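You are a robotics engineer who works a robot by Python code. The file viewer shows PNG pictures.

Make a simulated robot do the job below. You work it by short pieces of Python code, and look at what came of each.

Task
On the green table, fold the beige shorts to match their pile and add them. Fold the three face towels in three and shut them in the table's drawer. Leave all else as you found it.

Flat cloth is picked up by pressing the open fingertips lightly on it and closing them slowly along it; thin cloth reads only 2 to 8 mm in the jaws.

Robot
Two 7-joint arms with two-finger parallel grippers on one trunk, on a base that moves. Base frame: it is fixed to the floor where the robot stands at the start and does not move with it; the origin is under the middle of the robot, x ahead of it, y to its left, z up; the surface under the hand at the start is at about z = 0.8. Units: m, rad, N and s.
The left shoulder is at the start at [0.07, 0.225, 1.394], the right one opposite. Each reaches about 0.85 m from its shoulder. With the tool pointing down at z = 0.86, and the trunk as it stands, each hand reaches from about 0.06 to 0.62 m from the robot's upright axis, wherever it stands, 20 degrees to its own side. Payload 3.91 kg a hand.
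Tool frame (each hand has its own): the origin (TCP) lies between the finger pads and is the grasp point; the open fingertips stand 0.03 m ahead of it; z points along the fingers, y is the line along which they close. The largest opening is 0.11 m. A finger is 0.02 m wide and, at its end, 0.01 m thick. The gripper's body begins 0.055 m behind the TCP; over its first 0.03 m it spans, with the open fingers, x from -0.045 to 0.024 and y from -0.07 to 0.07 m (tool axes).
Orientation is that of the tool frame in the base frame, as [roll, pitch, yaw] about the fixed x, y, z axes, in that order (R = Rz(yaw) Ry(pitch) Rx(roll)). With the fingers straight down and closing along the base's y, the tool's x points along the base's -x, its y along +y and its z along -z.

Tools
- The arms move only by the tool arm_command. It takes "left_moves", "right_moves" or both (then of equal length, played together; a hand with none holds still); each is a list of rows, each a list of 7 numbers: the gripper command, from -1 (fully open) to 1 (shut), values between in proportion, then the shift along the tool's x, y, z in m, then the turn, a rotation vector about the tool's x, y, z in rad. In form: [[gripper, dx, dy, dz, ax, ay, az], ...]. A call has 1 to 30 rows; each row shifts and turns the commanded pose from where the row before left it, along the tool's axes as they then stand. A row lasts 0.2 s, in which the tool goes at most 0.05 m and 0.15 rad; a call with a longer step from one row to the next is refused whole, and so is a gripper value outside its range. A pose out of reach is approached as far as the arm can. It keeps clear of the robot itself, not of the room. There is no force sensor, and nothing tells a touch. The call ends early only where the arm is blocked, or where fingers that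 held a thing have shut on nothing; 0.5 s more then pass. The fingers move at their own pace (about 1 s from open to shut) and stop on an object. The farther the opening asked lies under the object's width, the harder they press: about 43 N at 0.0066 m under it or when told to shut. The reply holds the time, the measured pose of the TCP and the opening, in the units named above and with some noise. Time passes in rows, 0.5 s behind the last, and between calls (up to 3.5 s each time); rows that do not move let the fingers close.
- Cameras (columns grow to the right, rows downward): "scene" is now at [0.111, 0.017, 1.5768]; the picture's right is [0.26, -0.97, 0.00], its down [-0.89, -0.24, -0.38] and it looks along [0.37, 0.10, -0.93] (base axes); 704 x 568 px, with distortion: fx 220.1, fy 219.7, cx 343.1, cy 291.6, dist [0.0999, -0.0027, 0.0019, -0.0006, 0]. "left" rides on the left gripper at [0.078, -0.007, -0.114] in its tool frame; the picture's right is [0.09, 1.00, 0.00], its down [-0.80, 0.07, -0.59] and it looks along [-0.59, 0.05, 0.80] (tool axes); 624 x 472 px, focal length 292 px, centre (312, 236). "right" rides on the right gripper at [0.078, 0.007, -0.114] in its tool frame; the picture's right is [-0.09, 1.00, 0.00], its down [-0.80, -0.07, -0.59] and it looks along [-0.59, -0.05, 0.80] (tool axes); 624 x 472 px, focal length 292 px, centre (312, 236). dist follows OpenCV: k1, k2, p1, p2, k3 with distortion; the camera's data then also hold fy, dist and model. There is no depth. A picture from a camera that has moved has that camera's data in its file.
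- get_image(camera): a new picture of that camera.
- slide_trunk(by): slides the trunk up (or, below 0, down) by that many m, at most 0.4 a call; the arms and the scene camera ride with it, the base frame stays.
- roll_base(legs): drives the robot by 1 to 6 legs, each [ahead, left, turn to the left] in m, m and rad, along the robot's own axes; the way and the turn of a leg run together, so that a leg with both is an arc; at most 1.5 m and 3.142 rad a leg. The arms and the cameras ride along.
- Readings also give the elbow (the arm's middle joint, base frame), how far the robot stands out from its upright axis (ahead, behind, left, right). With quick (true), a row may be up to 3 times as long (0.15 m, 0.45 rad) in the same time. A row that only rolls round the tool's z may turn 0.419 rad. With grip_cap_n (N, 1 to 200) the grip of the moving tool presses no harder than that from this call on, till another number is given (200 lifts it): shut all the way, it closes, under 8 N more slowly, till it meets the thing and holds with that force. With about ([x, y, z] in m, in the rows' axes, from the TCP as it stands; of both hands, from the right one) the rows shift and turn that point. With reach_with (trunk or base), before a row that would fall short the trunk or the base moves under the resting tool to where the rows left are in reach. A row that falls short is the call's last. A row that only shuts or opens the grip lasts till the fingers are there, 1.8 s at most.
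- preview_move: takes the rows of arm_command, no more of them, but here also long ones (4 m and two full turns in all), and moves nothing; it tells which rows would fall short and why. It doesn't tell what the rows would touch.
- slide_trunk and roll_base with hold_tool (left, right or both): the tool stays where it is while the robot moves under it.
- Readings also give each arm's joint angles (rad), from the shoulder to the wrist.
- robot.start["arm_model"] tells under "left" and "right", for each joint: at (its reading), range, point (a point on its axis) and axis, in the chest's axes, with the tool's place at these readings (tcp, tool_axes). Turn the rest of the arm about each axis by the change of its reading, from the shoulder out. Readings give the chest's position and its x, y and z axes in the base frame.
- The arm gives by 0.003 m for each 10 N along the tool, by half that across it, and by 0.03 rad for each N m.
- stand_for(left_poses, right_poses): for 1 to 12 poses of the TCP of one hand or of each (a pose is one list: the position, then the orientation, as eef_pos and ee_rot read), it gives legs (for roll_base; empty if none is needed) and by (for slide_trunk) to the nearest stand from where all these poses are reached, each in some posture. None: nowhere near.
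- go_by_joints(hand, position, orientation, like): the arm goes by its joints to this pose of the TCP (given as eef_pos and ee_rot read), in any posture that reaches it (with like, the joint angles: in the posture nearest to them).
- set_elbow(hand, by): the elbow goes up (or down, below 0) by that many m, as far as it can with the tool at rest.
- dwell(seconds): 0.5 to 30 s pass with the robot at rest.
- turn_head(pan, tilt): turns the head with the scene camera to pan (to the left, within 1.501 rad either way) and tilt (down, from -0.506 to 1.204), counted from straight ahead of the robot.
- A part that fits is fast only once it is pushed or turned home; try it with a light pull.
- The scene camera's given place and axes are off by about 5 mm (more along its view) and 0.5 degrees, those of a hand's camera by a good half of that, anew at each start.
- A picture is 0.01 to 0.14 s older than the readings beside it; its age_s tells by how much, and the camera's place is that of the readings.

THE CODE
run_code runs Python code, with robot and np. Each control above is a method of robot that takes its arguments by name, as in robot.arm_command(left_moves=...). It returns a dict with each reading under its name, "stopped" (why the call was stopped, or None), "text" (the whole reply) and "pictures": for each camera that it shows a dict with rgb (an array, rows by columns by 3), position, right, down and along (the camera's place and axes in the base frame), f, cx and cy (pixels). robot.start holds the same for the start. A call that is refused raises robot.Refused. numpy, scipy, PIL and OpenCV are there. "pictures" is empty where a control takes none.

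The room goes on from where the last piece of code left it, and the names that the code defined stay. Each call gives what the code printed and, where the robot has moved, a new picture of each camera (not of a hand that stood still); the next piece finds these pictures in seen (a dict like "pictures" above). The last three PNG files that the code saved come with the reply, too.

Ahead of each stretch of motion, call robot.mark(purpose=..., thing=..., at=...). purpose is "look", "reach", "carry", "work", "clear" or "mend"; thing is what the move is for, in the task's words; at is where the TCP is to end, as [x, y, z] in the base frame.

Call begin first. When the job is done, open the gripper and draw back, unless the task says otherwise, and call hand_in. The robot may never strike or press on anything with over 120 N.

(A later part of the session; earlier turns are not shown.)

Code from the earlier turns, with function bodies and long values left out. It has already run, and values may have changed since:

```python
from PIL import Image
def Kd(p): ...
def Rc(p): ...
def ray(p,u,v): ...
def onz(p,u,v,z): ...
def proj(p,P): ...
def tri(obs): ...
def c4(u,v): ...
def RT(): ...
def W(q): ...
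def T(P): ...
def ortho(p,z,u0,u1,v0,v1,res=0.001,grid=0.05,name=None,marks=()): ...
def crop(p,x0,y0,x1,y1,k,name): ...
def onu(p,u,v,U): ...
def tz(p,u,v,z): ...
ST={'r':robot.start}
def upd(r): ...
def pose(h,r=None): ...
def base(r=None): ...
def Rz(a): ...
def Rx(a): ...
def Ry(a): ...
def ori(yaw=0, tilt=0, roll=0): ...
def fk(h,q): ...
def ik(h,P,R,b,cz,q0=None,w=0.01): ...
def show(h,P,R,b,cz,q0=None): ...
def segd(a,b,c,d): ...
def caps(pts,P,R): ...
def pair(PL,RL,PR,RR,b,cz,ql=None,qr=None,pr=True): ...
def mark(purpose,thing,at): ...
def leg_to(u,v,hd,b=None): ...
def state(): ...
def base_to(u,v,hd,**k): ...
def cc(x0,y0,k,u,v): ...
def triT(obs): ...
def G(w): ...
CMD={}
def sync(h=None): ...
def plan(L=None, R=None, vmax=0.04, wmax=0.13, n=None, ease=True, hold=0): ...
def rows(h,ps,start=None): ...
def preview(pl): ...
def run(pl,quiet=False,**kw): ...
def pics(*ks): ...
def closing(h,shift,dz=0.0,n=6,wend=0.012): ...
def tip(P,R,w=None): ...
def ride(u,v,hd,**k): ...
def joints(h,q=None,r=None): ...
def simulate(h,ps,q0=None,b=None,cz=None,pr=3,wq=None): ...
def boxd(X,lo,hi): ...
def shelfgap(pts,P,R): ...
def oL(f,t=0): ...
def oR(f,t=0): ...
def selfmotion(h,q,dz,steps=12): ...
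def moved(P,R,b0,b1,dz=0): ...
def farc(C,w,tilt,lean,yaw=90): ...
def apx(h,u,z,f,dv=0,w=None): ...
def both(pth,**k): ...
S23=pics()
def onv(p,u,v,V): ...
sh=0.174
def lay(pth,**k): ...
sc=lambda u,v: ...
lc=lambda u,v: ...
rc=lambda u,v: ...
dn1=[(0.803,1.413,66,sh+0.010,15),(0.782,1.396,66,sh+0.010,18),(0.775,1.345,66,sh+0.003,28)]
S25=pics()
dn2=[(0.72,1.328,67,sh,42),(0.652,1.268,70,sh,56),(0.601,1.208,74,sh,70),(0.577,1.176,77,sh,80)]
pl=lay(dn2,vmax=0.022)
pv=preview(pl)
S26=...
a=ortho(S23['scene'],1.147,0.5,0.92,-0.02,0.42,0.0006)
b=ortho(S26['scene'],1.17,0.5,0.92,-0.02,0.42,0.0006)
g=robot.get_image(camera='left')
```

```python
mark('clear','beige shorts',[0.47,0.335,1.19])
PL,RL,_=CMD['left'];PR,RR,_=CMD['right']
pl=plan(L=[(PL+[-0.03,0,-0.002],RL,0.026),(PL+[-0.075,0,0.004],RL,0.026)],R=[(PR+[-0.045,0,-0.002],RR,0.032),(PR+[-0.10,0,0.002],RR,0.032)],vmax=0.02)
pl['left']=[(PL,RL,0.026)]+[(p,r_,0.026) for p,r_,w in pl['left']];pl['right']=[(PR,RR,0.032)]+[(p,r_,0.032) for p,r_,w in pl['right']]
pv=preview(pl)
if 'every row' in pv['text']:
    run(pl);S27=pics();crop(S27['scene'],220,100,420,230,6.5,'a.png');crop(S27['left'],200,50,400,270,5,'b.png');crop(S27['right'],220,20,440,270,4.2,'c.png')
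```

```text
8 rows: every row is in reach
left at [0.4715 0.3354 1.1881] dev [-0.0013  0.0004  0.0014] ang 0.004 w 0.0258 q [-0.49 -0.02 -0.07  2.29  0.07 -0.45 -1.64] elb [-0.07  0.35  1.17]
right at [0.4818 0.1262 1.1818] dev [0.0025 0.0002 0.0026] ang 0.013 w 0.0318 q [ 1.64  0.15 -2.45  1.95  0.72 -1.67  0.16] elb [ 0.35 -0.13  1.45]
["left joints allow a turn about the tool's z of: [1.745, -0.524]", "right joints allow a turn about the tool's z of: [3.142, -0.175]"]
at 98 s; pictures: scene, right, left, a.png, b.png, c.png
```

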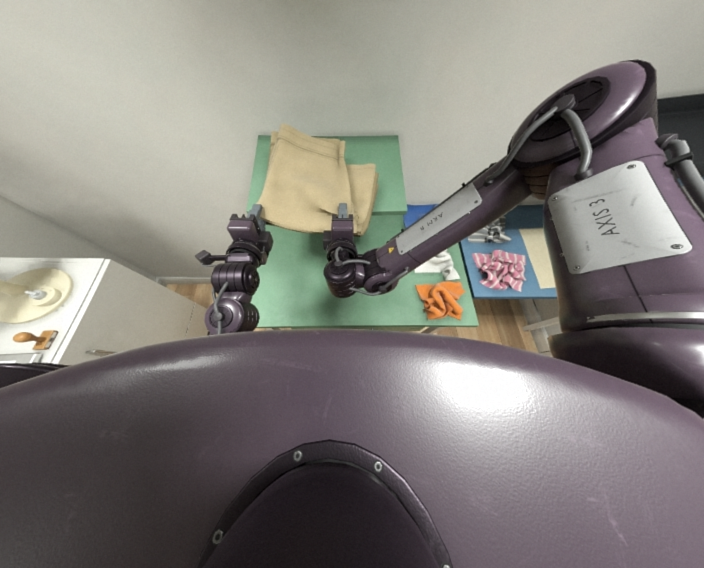

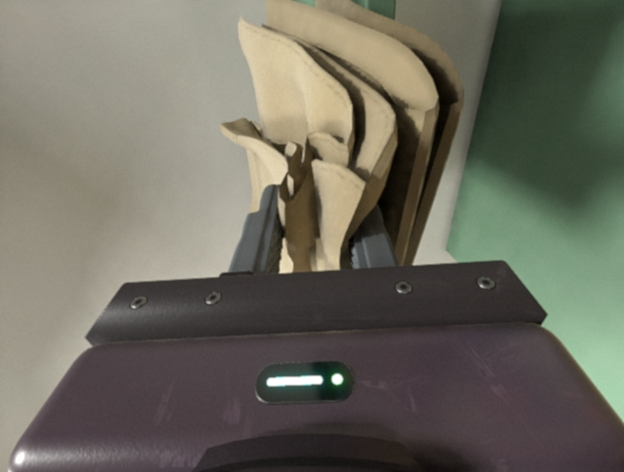

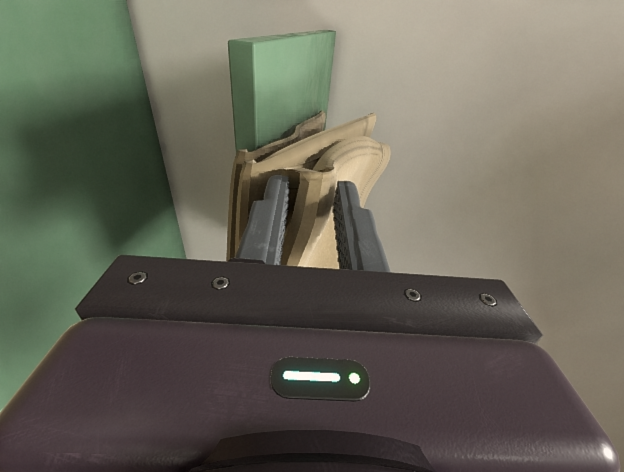

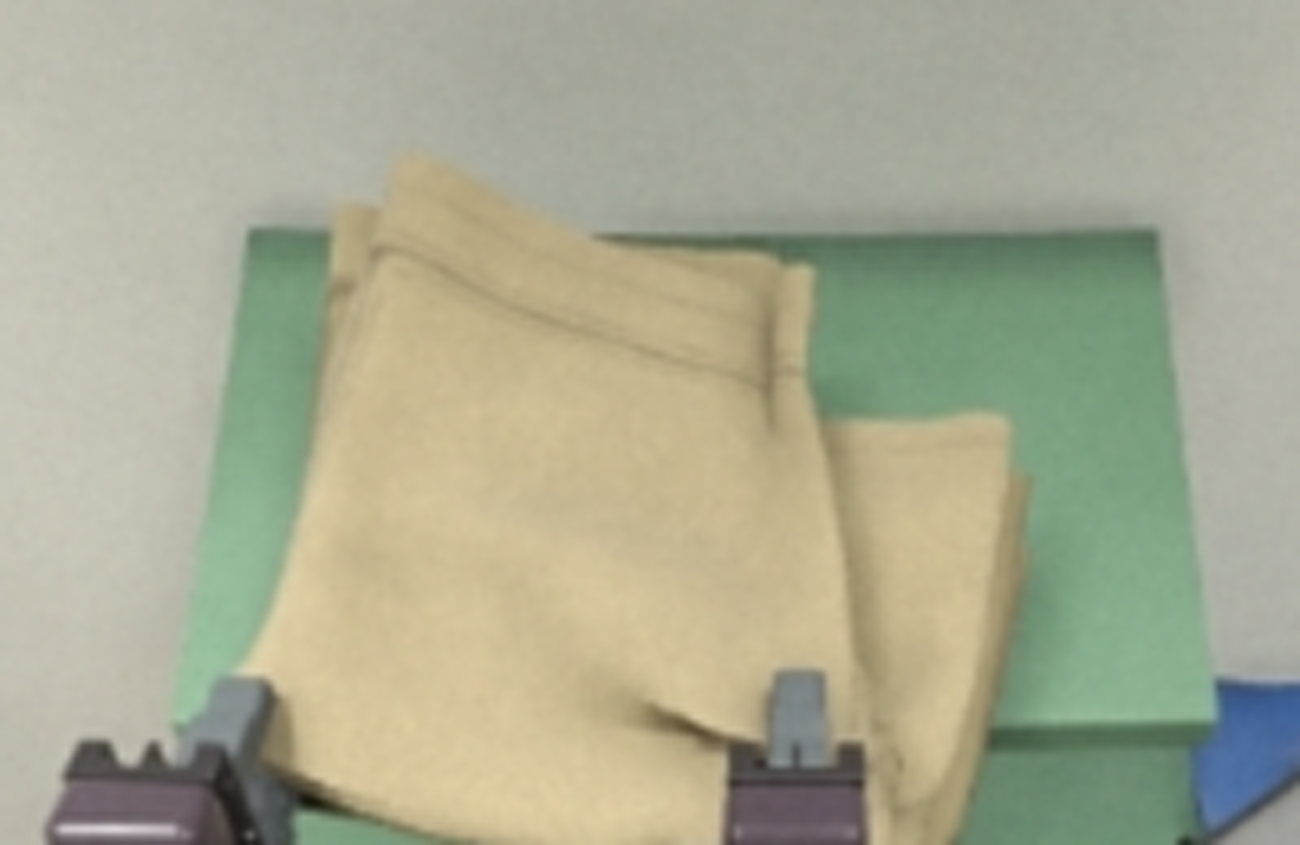

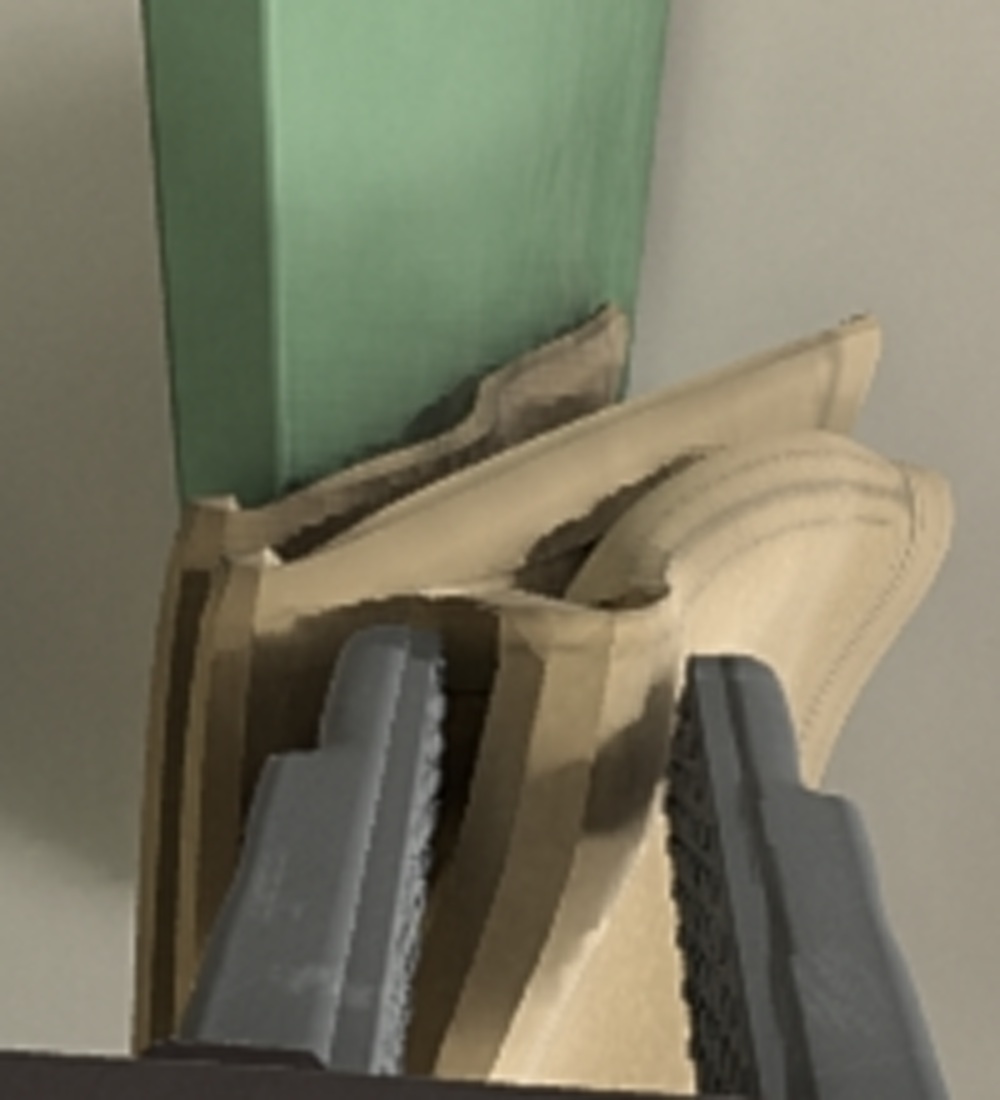

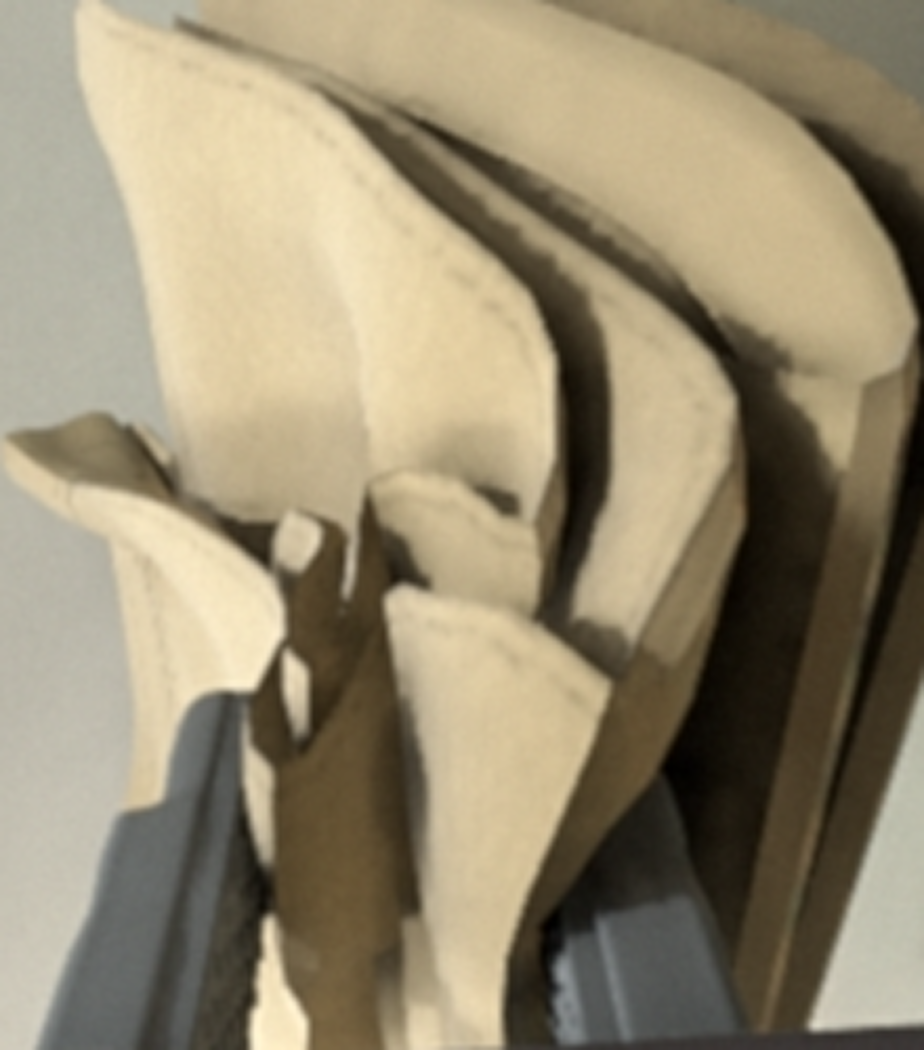

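```python
a=ortho(S23['scene'],1.147,0.42,0.92,-0.05,0.42,0.00065);b=ortho(S27['scene'],1.147,0.42,0.92,-0.05,0.42,0.00065)
Image.fromarray(np.hstack([a,b])).save('a.png')
l,r_,s_=S27['left'],S27['right'],S27['scene']
print('top piece WL',triT([(s_,*cc(220,100,6.5,335,205)),(l,*cc(200,50,5,872,316))]))
print('before',triT([(S26['scene'],*cc(220,100,6.5,320,212)),(S26['left'],*cc(200,50,5,676,148))]))
print('my waist fold',triT([(s_,*cc(220,100,6.5,405,155)),(l,*cc(200,50,5,935,475))]))
print('my hem out',triT([(s_,*cc(220,100,6.5,1008,415)),(r_,*cc(220,20,4.2,88,2))]))
print('my waist curl',triT([(s_,*cc(220,100,6.5,805,266)),(r_,*cc(220,20,4.2,5,440))]))
crop(S27['right'],200,0,500,280,4,'b.png');crop(S27['scene'],235,150,410,260,8,'c.png')
```

```text
top piece WL (array([0.7502, 0.3254, 1.2028]), [0.004, 0.004])
before (array([0.8288, 0.3567, 1.1495]), [0.0039, 0.0039])
my waist fold (array([0.7452, 0.2901, 1.2261]), [0.005, 0.005])
my hem out (array([0.6405, 0.0413, 1.1943]), [0.0012, 0.0012])
my waist curl (array([0.6749, 0.1217, 1.2303]), [0.0016, 0.0016])
at 98 s; pictures: a.png, b.png, c.png
```

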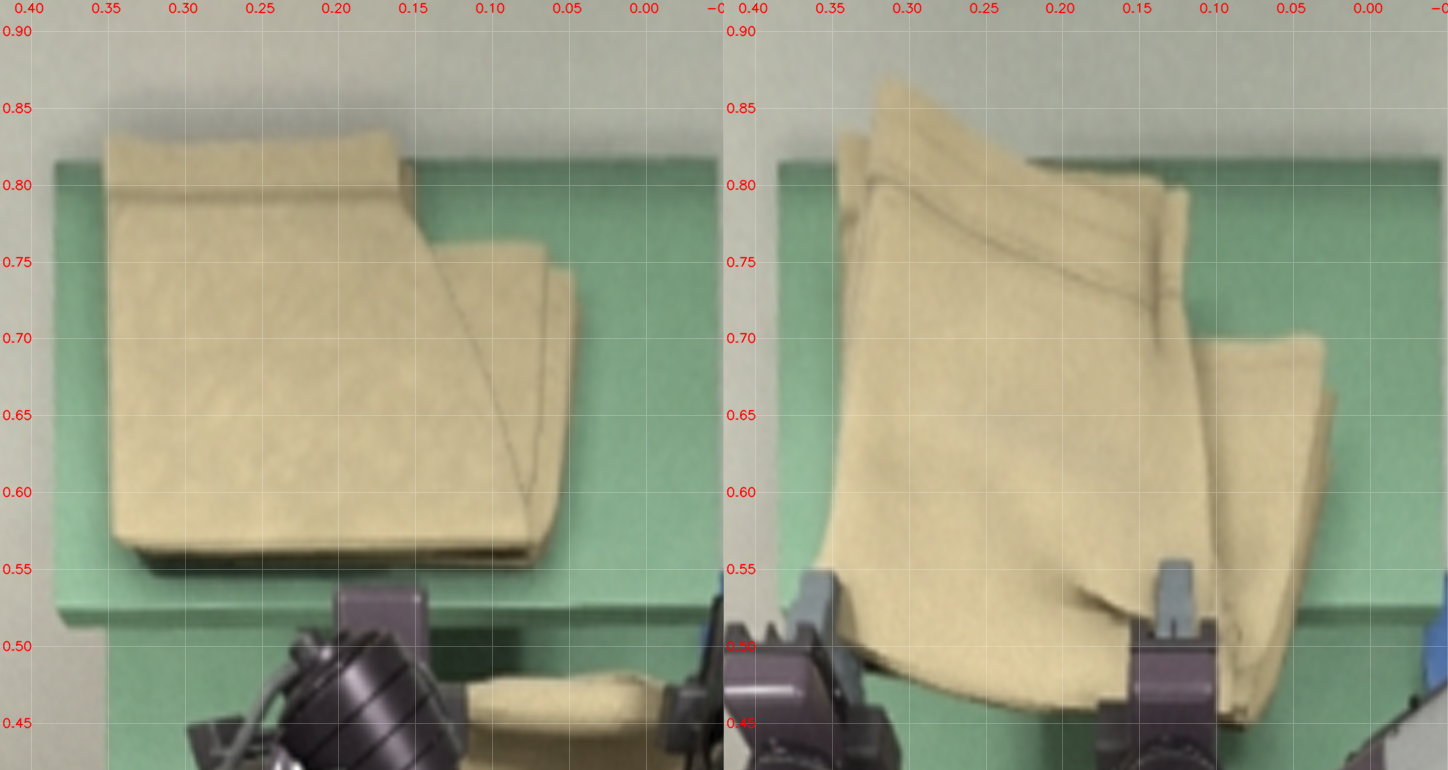

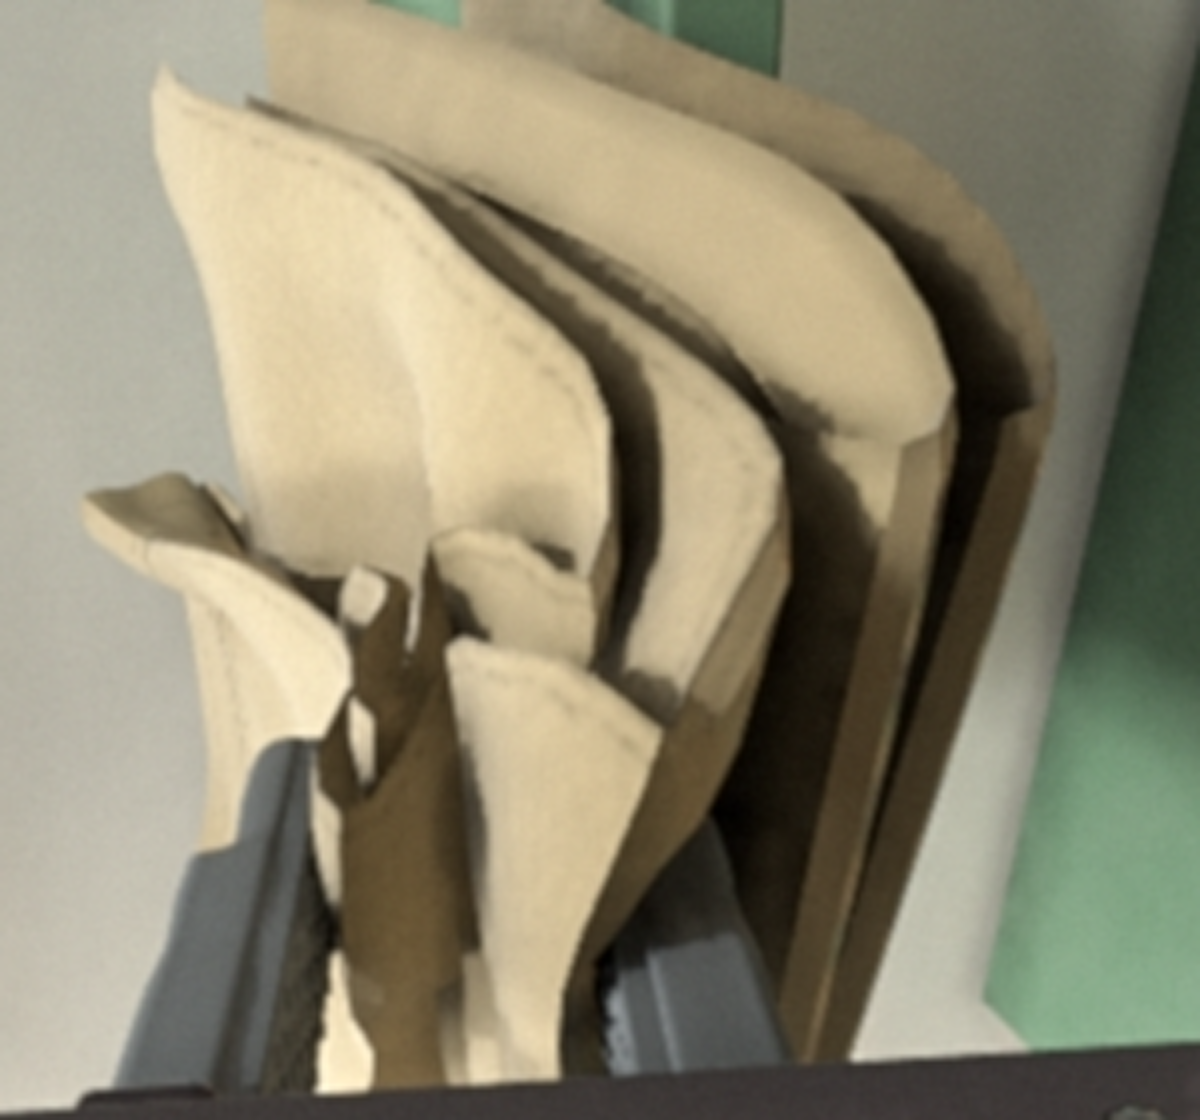

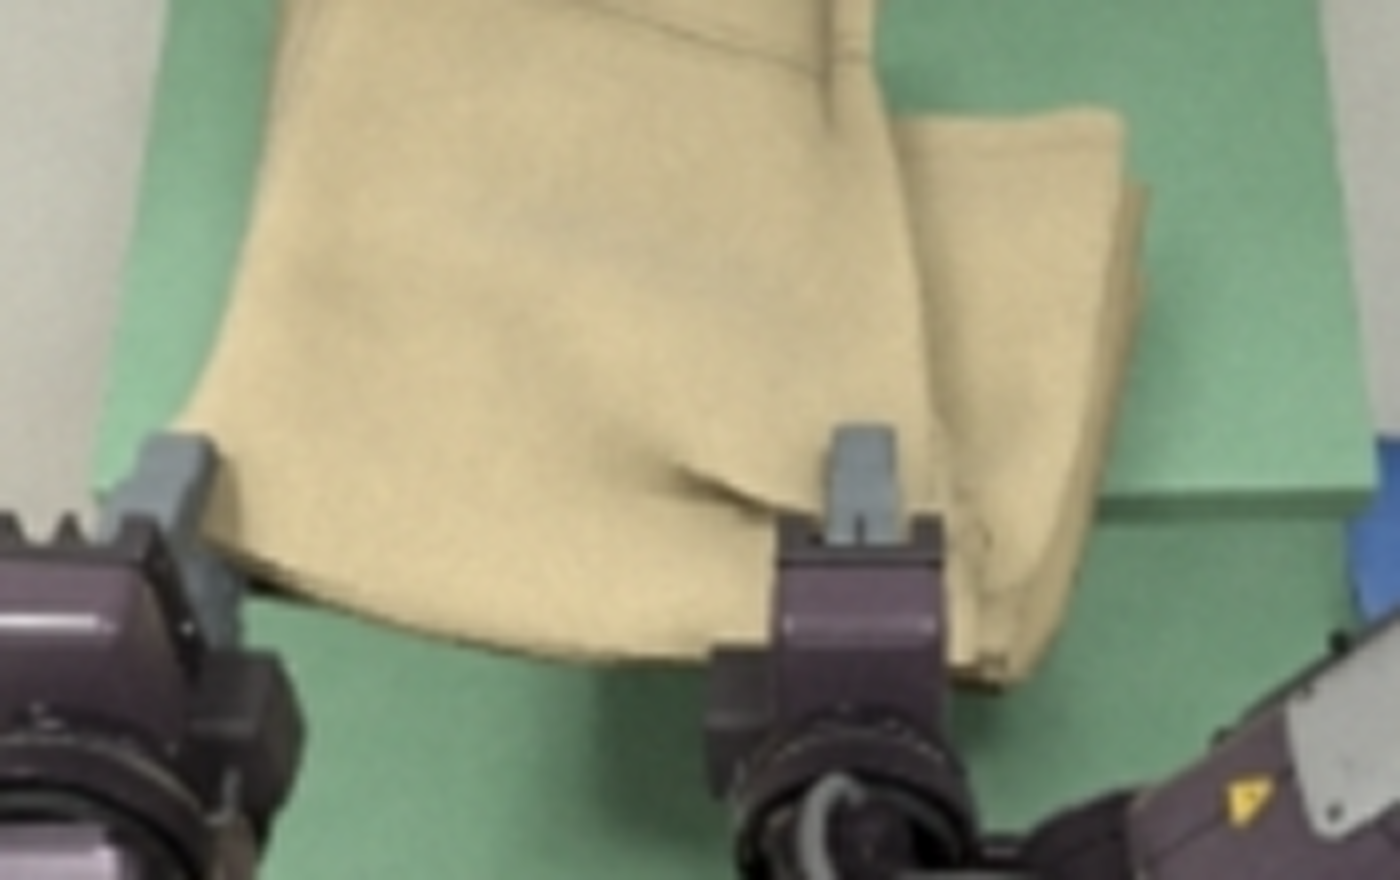

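```python
mark('mend','pile of shorts',[0.475,0.335,1.221])
PL,RL,_=CMD['left'];PR,RR,_=CMD['right']
pl=plan(L=[([PL[0]+0.004,PL[1],1.205],RL,0.03),([PL[0]+0.008,PL[1],1.221],RL,0.06)],R=[([PR[0]+0.004,PR[1],1.205],RR,0.036),([PR[0]+0.008,PR[1],1.221],RR,0.06)],vmax=0.008)
pv=preview(pl)
if 'every row' in pv['text']:
    run(pl);S28=pics();crop(S28['scene'],220,100,420,260,6,'a.png')
```

```text
7 rows: every row is in reach
left at [0.4791 0.3346 1.2223] dev [-0.0017 -0.0004  0.0013] ang 0.003 w 0.0605 q [-0.42 -0.02 -0.08  2.35  0.09 -0.58 -1.65] elb [-0.05  0.35  1.16]
right at [0.4865 0.1262 1.2218] dev [-0.0008  0.0002  0.0008] ang 0.002 w 0.0595 q [ 1.65  0.26 -2.33  2.03  0.69 -1.65  0.04] elb [ 0.34 -0.16  1.45]
["left joints allow a turn about the tool's z of: [1.92, -0.349]", "right joints allow a turn about the tool's z of: [3.316, -4.363]"]
at 101 s; pictures: scene, right, left, a.png
```

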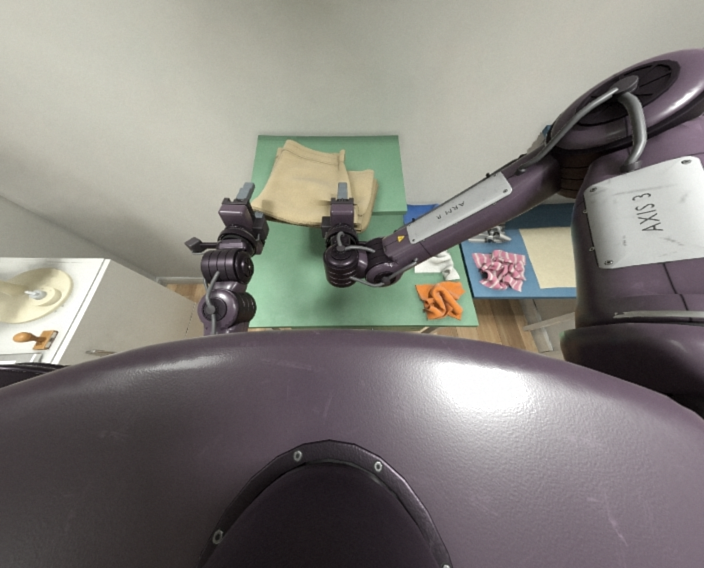

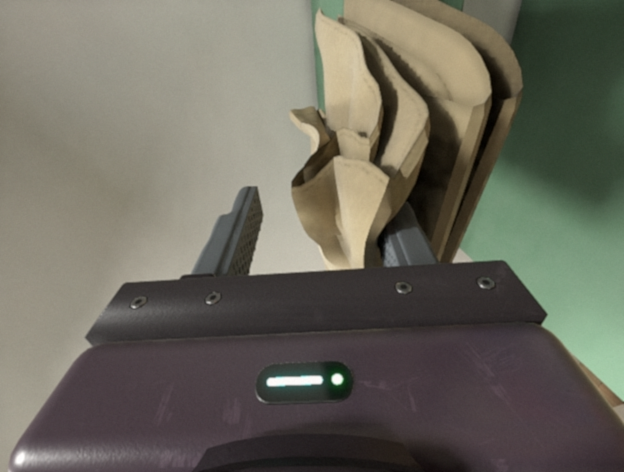

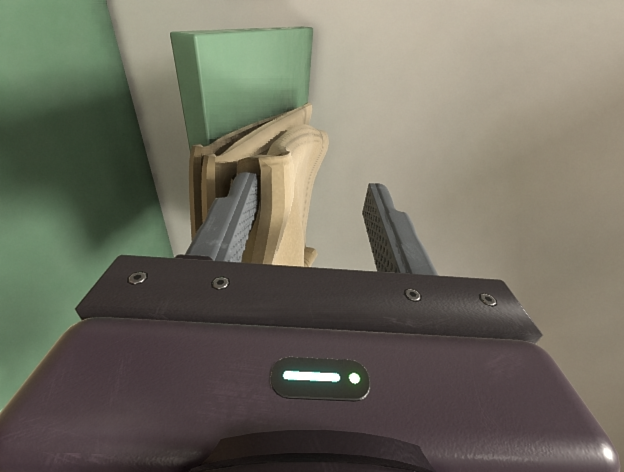

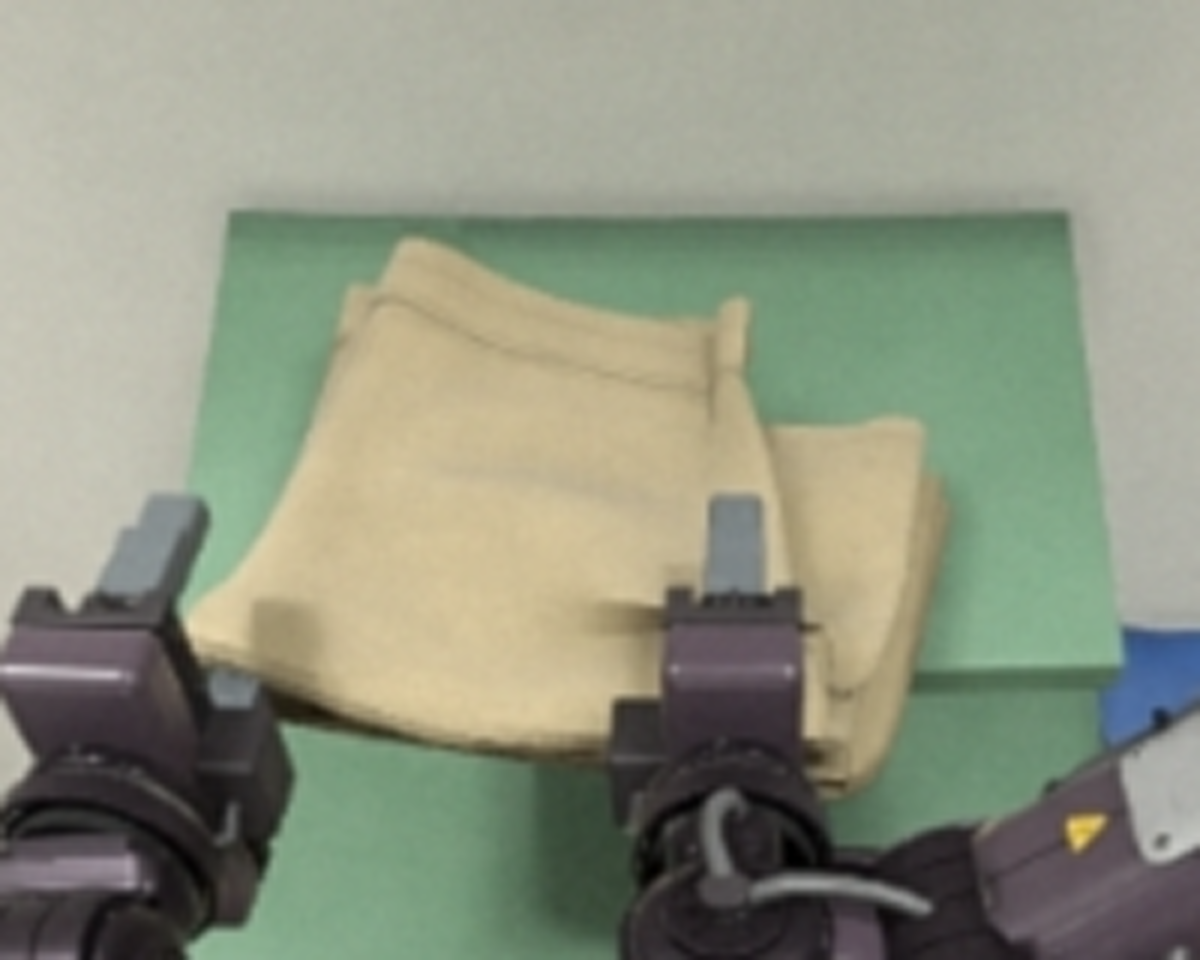

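```python
mark('mend','beige shorts',[0.45,0.38,1.22])
PL,RL,_=CMD['left'];PR,RR,_=CMD['right']
pl=plan(L=[(PL+[-0.012,0.022,-0.001],),(PL+[-0.03,0.04,0],)],R=[(PR+[-0.006,-0.045,-0.002],),(PR+[-0.025,-0.095,-0.001],)],vmax=0.014)
pv=preview(pl)
if 'every row' in pv['text']:
    run(pl);S29=pics()
    a=ortho(S23['scene'],1.147,0.42,0.92,-0.05,0.42,0.00065);b=ortho(S29['scene'],1.147,0.42,0.92,-0.05,0.42,0.00065)
    Image.fromarray(np.hstack([a,b])).save('a.png')
```

```text
9 rows: every row is in reach
left at [0.4495 0.3744 1.2225] dev [-0.0013 -0.0006  0.0015] ang 0.003 w 0.0605 q [-0.55  0.06  0.1   2.42 -0.08 -0.53 -1.43] elb [-0.09  0.37  1.18]
right at [0.4613 0.0302 1.2207] dev [-0.001  -0.0008  0.0007] ang 0.002 w 0.0595 q [ 1.93  0.43 -2.57  2.29  0.23 -1.58  0.64] elb [ 0.31 -0.21  1.52]
["left joints allow a turn about the tool's z of: [1.92, -0.873]", "right joints allow a turn about the tool's z of: [2.269, -4.538]"]
at 103 s; pictures: scene, right, left, a.png
```

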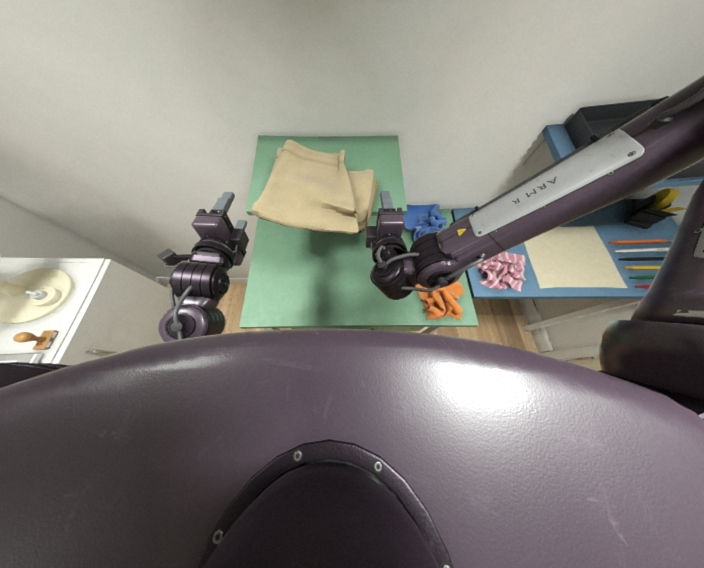

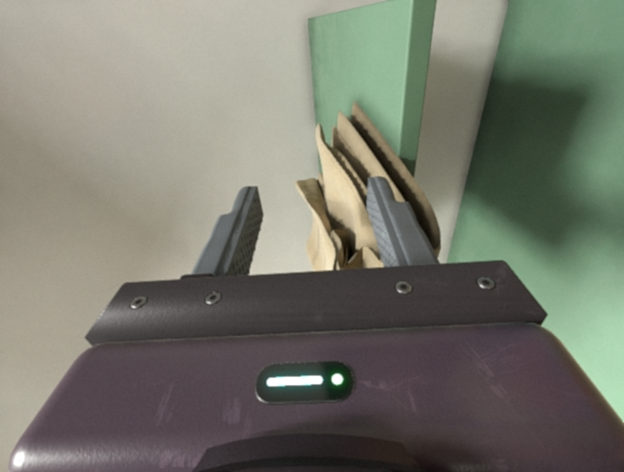

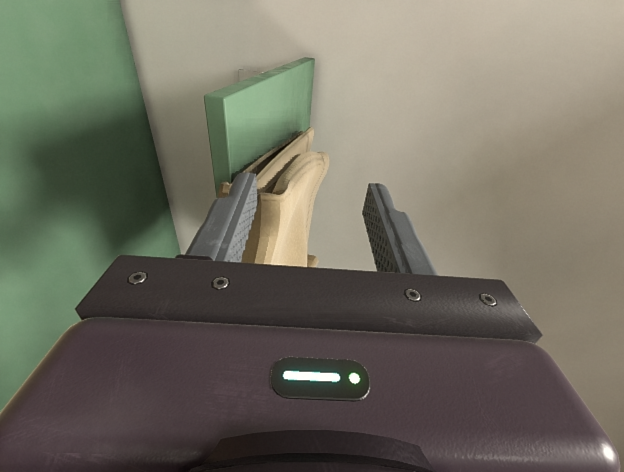

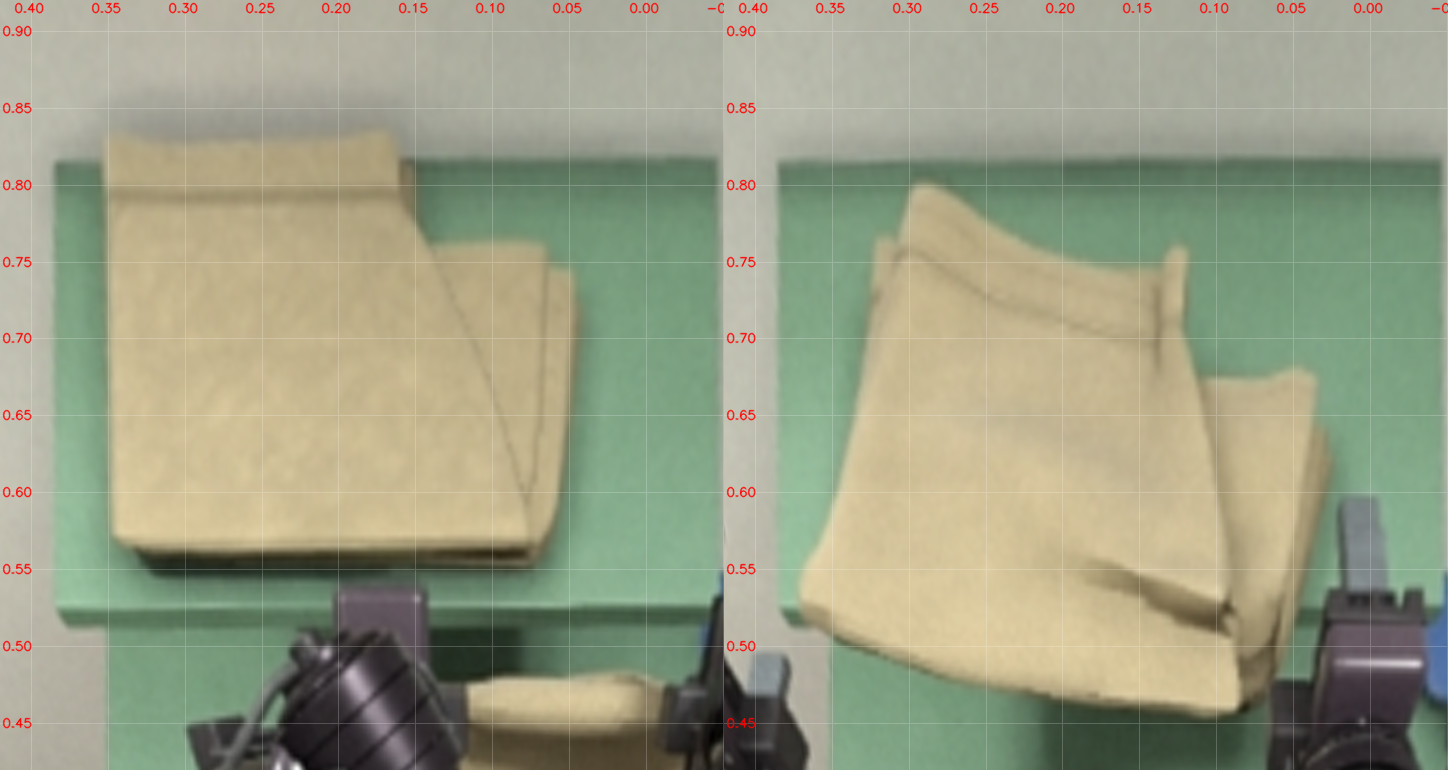

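```python
Lq=[tip([0.455,0.36,1.19],Ry(-74)@ori(-60,0),0.07),tip([0.44,0.29,1.15],Ry(-70)@ori(-20,0),0.09),tip([0.44,0.215,1.138],ori(-5,68),0.11),tip([0.47,0.208,1.137],ori(-5,68),0.11)]
Lq2=[tip([0.52,0.212,1.137],ori(-2,68),0.11),tip([0.56,0.215,1.137],ori(0,68),0.11)]
preview(plan(L=Lq+Lq2));o=simulate('left',plan(L=Lq+Lq2)['left'],pr=2)
print(selfmotion('right',ST['r']['right_joint angles'],-0.4,20))
```

```text
17 rows: every row is in reach
0 [0.45 0.37 1.22] q [-0.56  0.04  0.09  2.42 -0.08 -0.52 -1.39] e 0.000 0.00 elb [-0.09  0.37  1.18] j5 [0.19 0.38 1.24] j6 [0.26 0.37 1.26] shelf gap 0.112
2 [0.43 0.37 1.21] q [-0.61 -0.03  0.09  2.44 -0.1  -0.51 -1.2 ] e 0.000 0.00 elb [-0.1   0.35  1.19] j5 [0.18 0.37 1.24] j6 [0.25 0.37 1.26] shelf gap 0.114
4 [0.42 0.36 1.2 ] q [-0.65 -0.11  0.06  2.44 -0.1  -0.5  -1.04] e 0.000 0.00 elb [-0.11  0.32  1.19] j5 [0.17 0.36 1.23] j6 [0.24 0.36 1.25] shelf gap 0.114
6 [0.42 0.34 1.18] q [-0.69 -0.21 -0.01  2.43 -0.07 -0.47 -0.92] e 0.000 0.00 elb [-0.12  0.29  1.2 ] j5 [0.16 0.33 1.23] j6 [0.24 0.34 1.24] shelf gap 0.113
8 [0.41 0.31 1.17] q [-0.74 -0.32 -0.1   2.4  -0.02 -0.44 -0.83] e 0.000 0.00 elb [-0.12  0.26  1.22] j5 [0.16 0.3  1.22] j6 [0.23 0.31 1.23] shelf gap 0.112
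10 [0.41 0.27 1.16] q [-0.76 -0.38 -0.22  2.36  0.05 -0.42 -0.71] e 0.000 0.00 elb [-0.12  0.24  1.23] j5 [0.16 0.27 1.22] j6 [0.23 0.28 1.22] shelf gap 0.110
12 [0.41 0.22 1.15] q [-0.76 -0.38 -0.38  2.29  0.16 -0.4  -0.57] e 0.000 0.00 elb [-0.12  0.24  1.23] j5 [0.16 0.22 1.22] j6 [0.24 0.23 1.22] shelf gap 0.108
14 [0.49 0.21 1.15] q [-0.42 -0.38 -0.33  2.09  0.33 -0.47 -0.55] e 0.000 0.00 elb [-0.04  0.24  1.18] j5 [0.24 0.2  1.22] j6 [0.31 0.22 1.22] shelf gap 0.035
16 [0.53 0.22 1.15] q [-0.25 -0.38 -0.29  1.96  0.4  -0.49 -0.53] e 0.000 0.00 elb [0.   0.24 1.17] j5 [0.28 0.2  1.22] j6 [0.36 0.21 1.22] shelf gap 0.004
(array([ 1.2493,  0.6198, -1.6597,  2.2003, -1.4461, -1.7238,  1.5182]), np.float64(-0.16350534422241103))
at 103 s; pictures: scene
```

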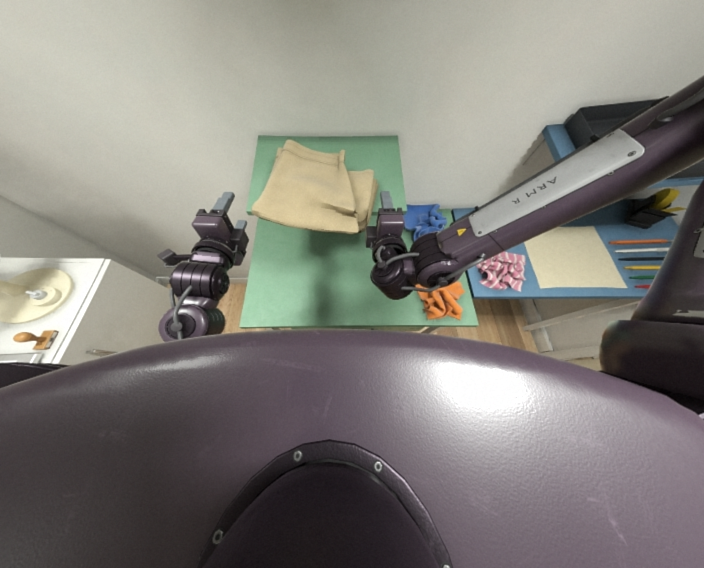

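```python
Lq=[tip([0.45,0.36,1.19],Ry(-74)@ori(-60,0),0.07),tip([0.43,0.29,1.145],Ry(-70)@ori(-20,0),0.09),tip([0.43,0.215,1.135],ori(-5,68),0.11),tip([0.462,0.208,1.136],ori(-5,68),0.11)]
pl=plan(L=Lq,vmax=0.03);pv=preview(pl)
if 'every row' in pv['text']:
    mark('mend','pile of shorts',Lq[-1][0]);run(pl);S30=pics()
```

```text
15 rows: every row is in reach
left at [0.434  0.2104 1.1479] dev [-0.0002 -0.      0.0007] ang 0.004 w 0.1099 q [-0.46  0.05 -0.56  2.23  0.57 -0.49 -0.32] elb [-0.07  0.36  1.16]
["left joints allow a turn about the tool's z of: [3.142, -0.698]"]
at 108 s; pictures: scene, left
```

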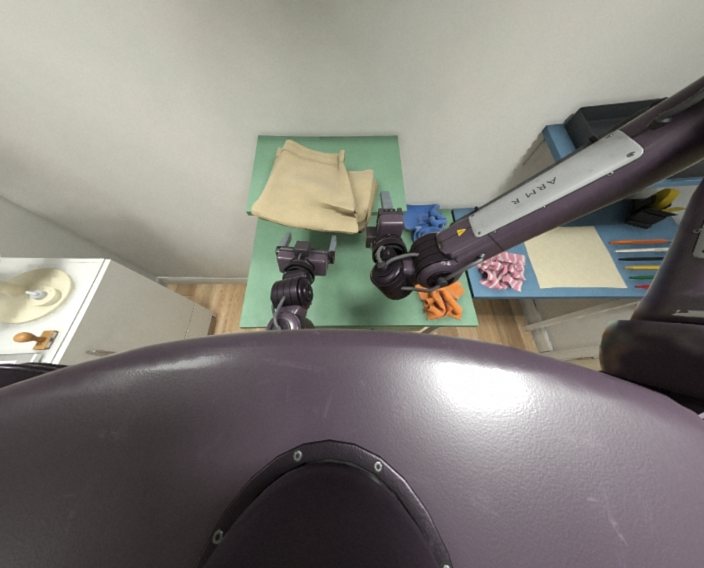

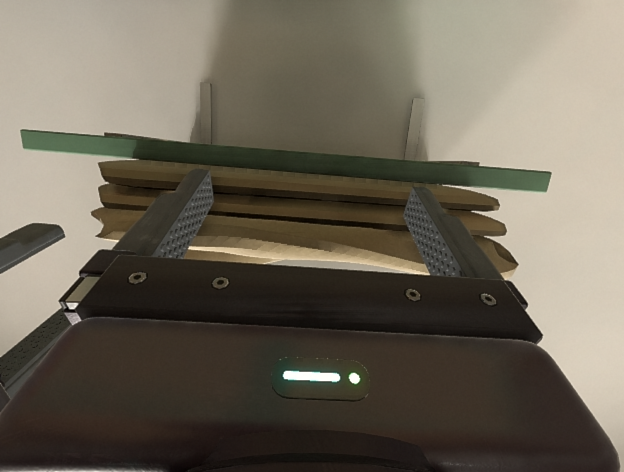

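```python
Lq2=[tip([0.49,0.209,1.136],ori(-4,68),0.11),tip([0.535,0.213,1.136],ori(-1,68),0.11)]
mark('mend','pile of shorts',Lq2[-1][0]);run(plan(L=Lq2,vmax=0.012));S31=pics()
a=ortho(S23['scene'],1.147,0.42,0.92,-0.05,0.42,0.00065);b=ortho(S31['scene'],1.147,0.42,0.92,-0.05,0.42,0.00065)
Image.fromarray(np.hstack([a,b])).save('a.png')
```

```text
left at [0.5062 0.2131 1.1482] dev [-0.001  -0.0004  0.001 ] ang 0.005 w 0.1101 q [-0.23 -0.06 -0.49  2.04  0.58 -0.56 -0.32] elb [0.   0.32 1.15]
["left joints allow a turn about the tool's z of: [6.283, -0.175]"]
at 110 s; pictures: scene, left, a.png
```

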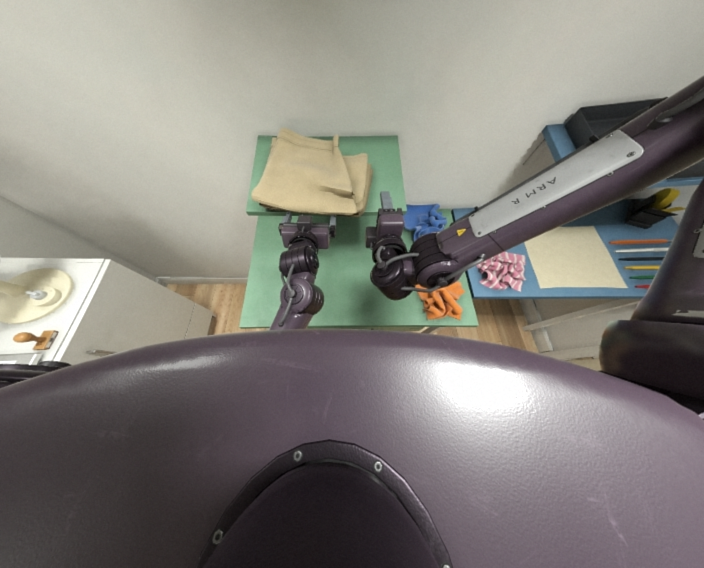

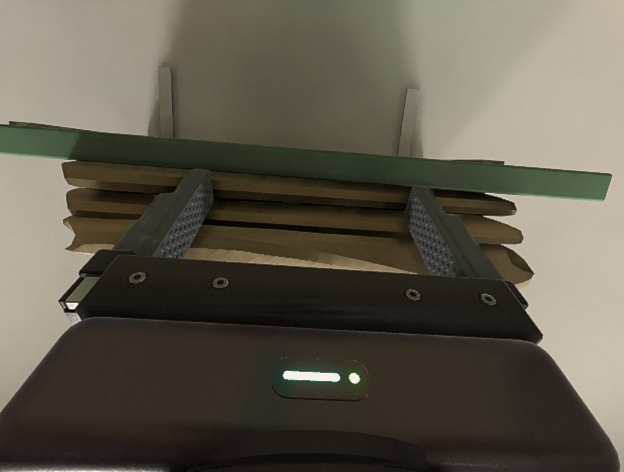

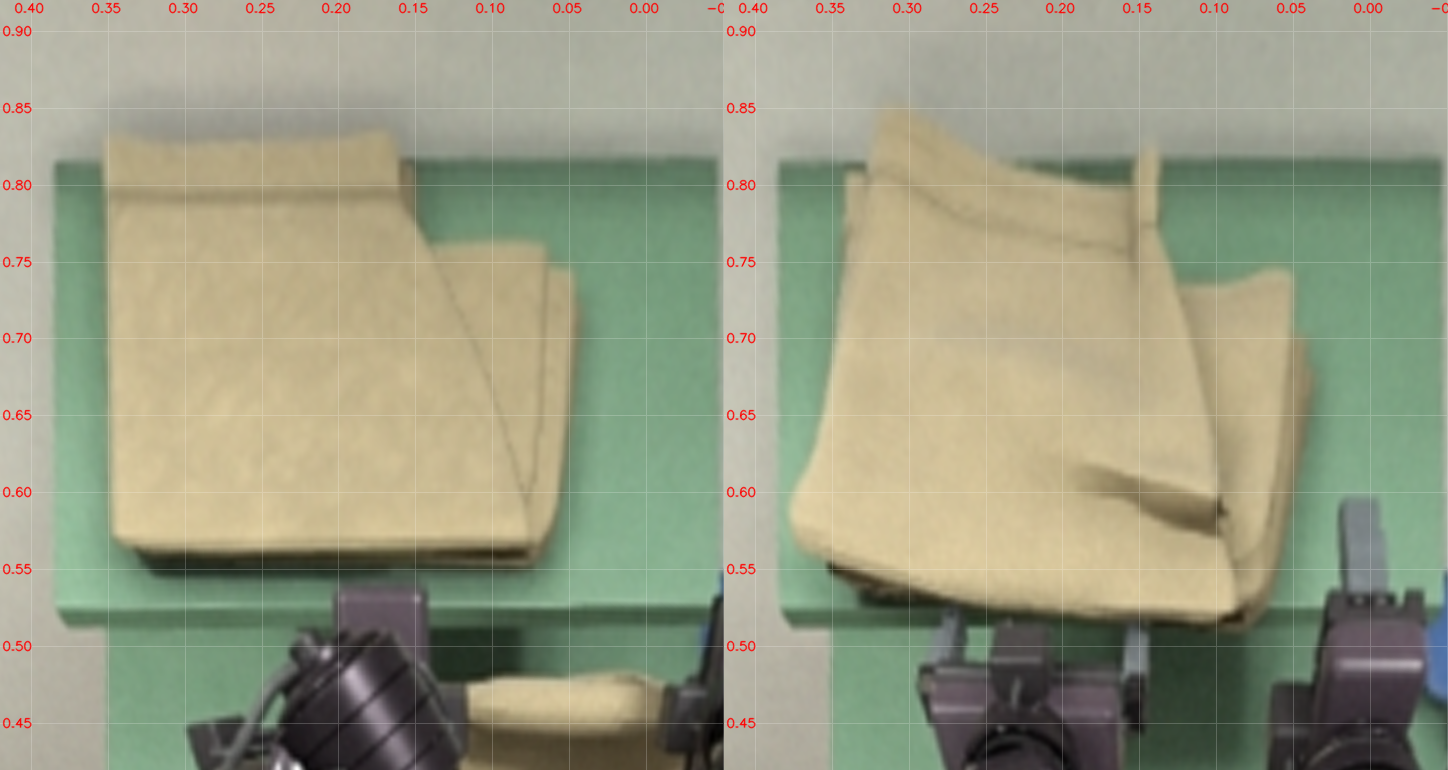

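```python
Lq2=[tip([0.568,0.216,1.1365],ori(1.5,68),0.11)]
mark('mend','pile of shorts',Lq2[-1][0]);run(plan(L=Lq2,vmax=0.012));S32=pics()
a=ortho(S23['scene'],1.147,0.48,0.92,-0.02,0.42,0.0006);b=ortho(S32['scene'],1.147,0.48,0.92,-0.02,0.42,0.0006)
Image.fromarray(np.hstack([a,b])).save('a.png');crop(S32['right'],220,60,460,280,4,'b.png')
```

```text
left at [0.5274 0.2141 1.1488] dev [-0.0128 -0.0012  0.0011] ang 0.026 w 0.1096 q [-0.13 -0.1  -0.46  1.95  0.6  -0.59 -0.33] elb [0.03 0.31 1.14]
["left joints allow a turn about the tool's z of: [6.283, 0.0]"]
at 111 s; pictures: scene, right, left, a.png, b.png
```

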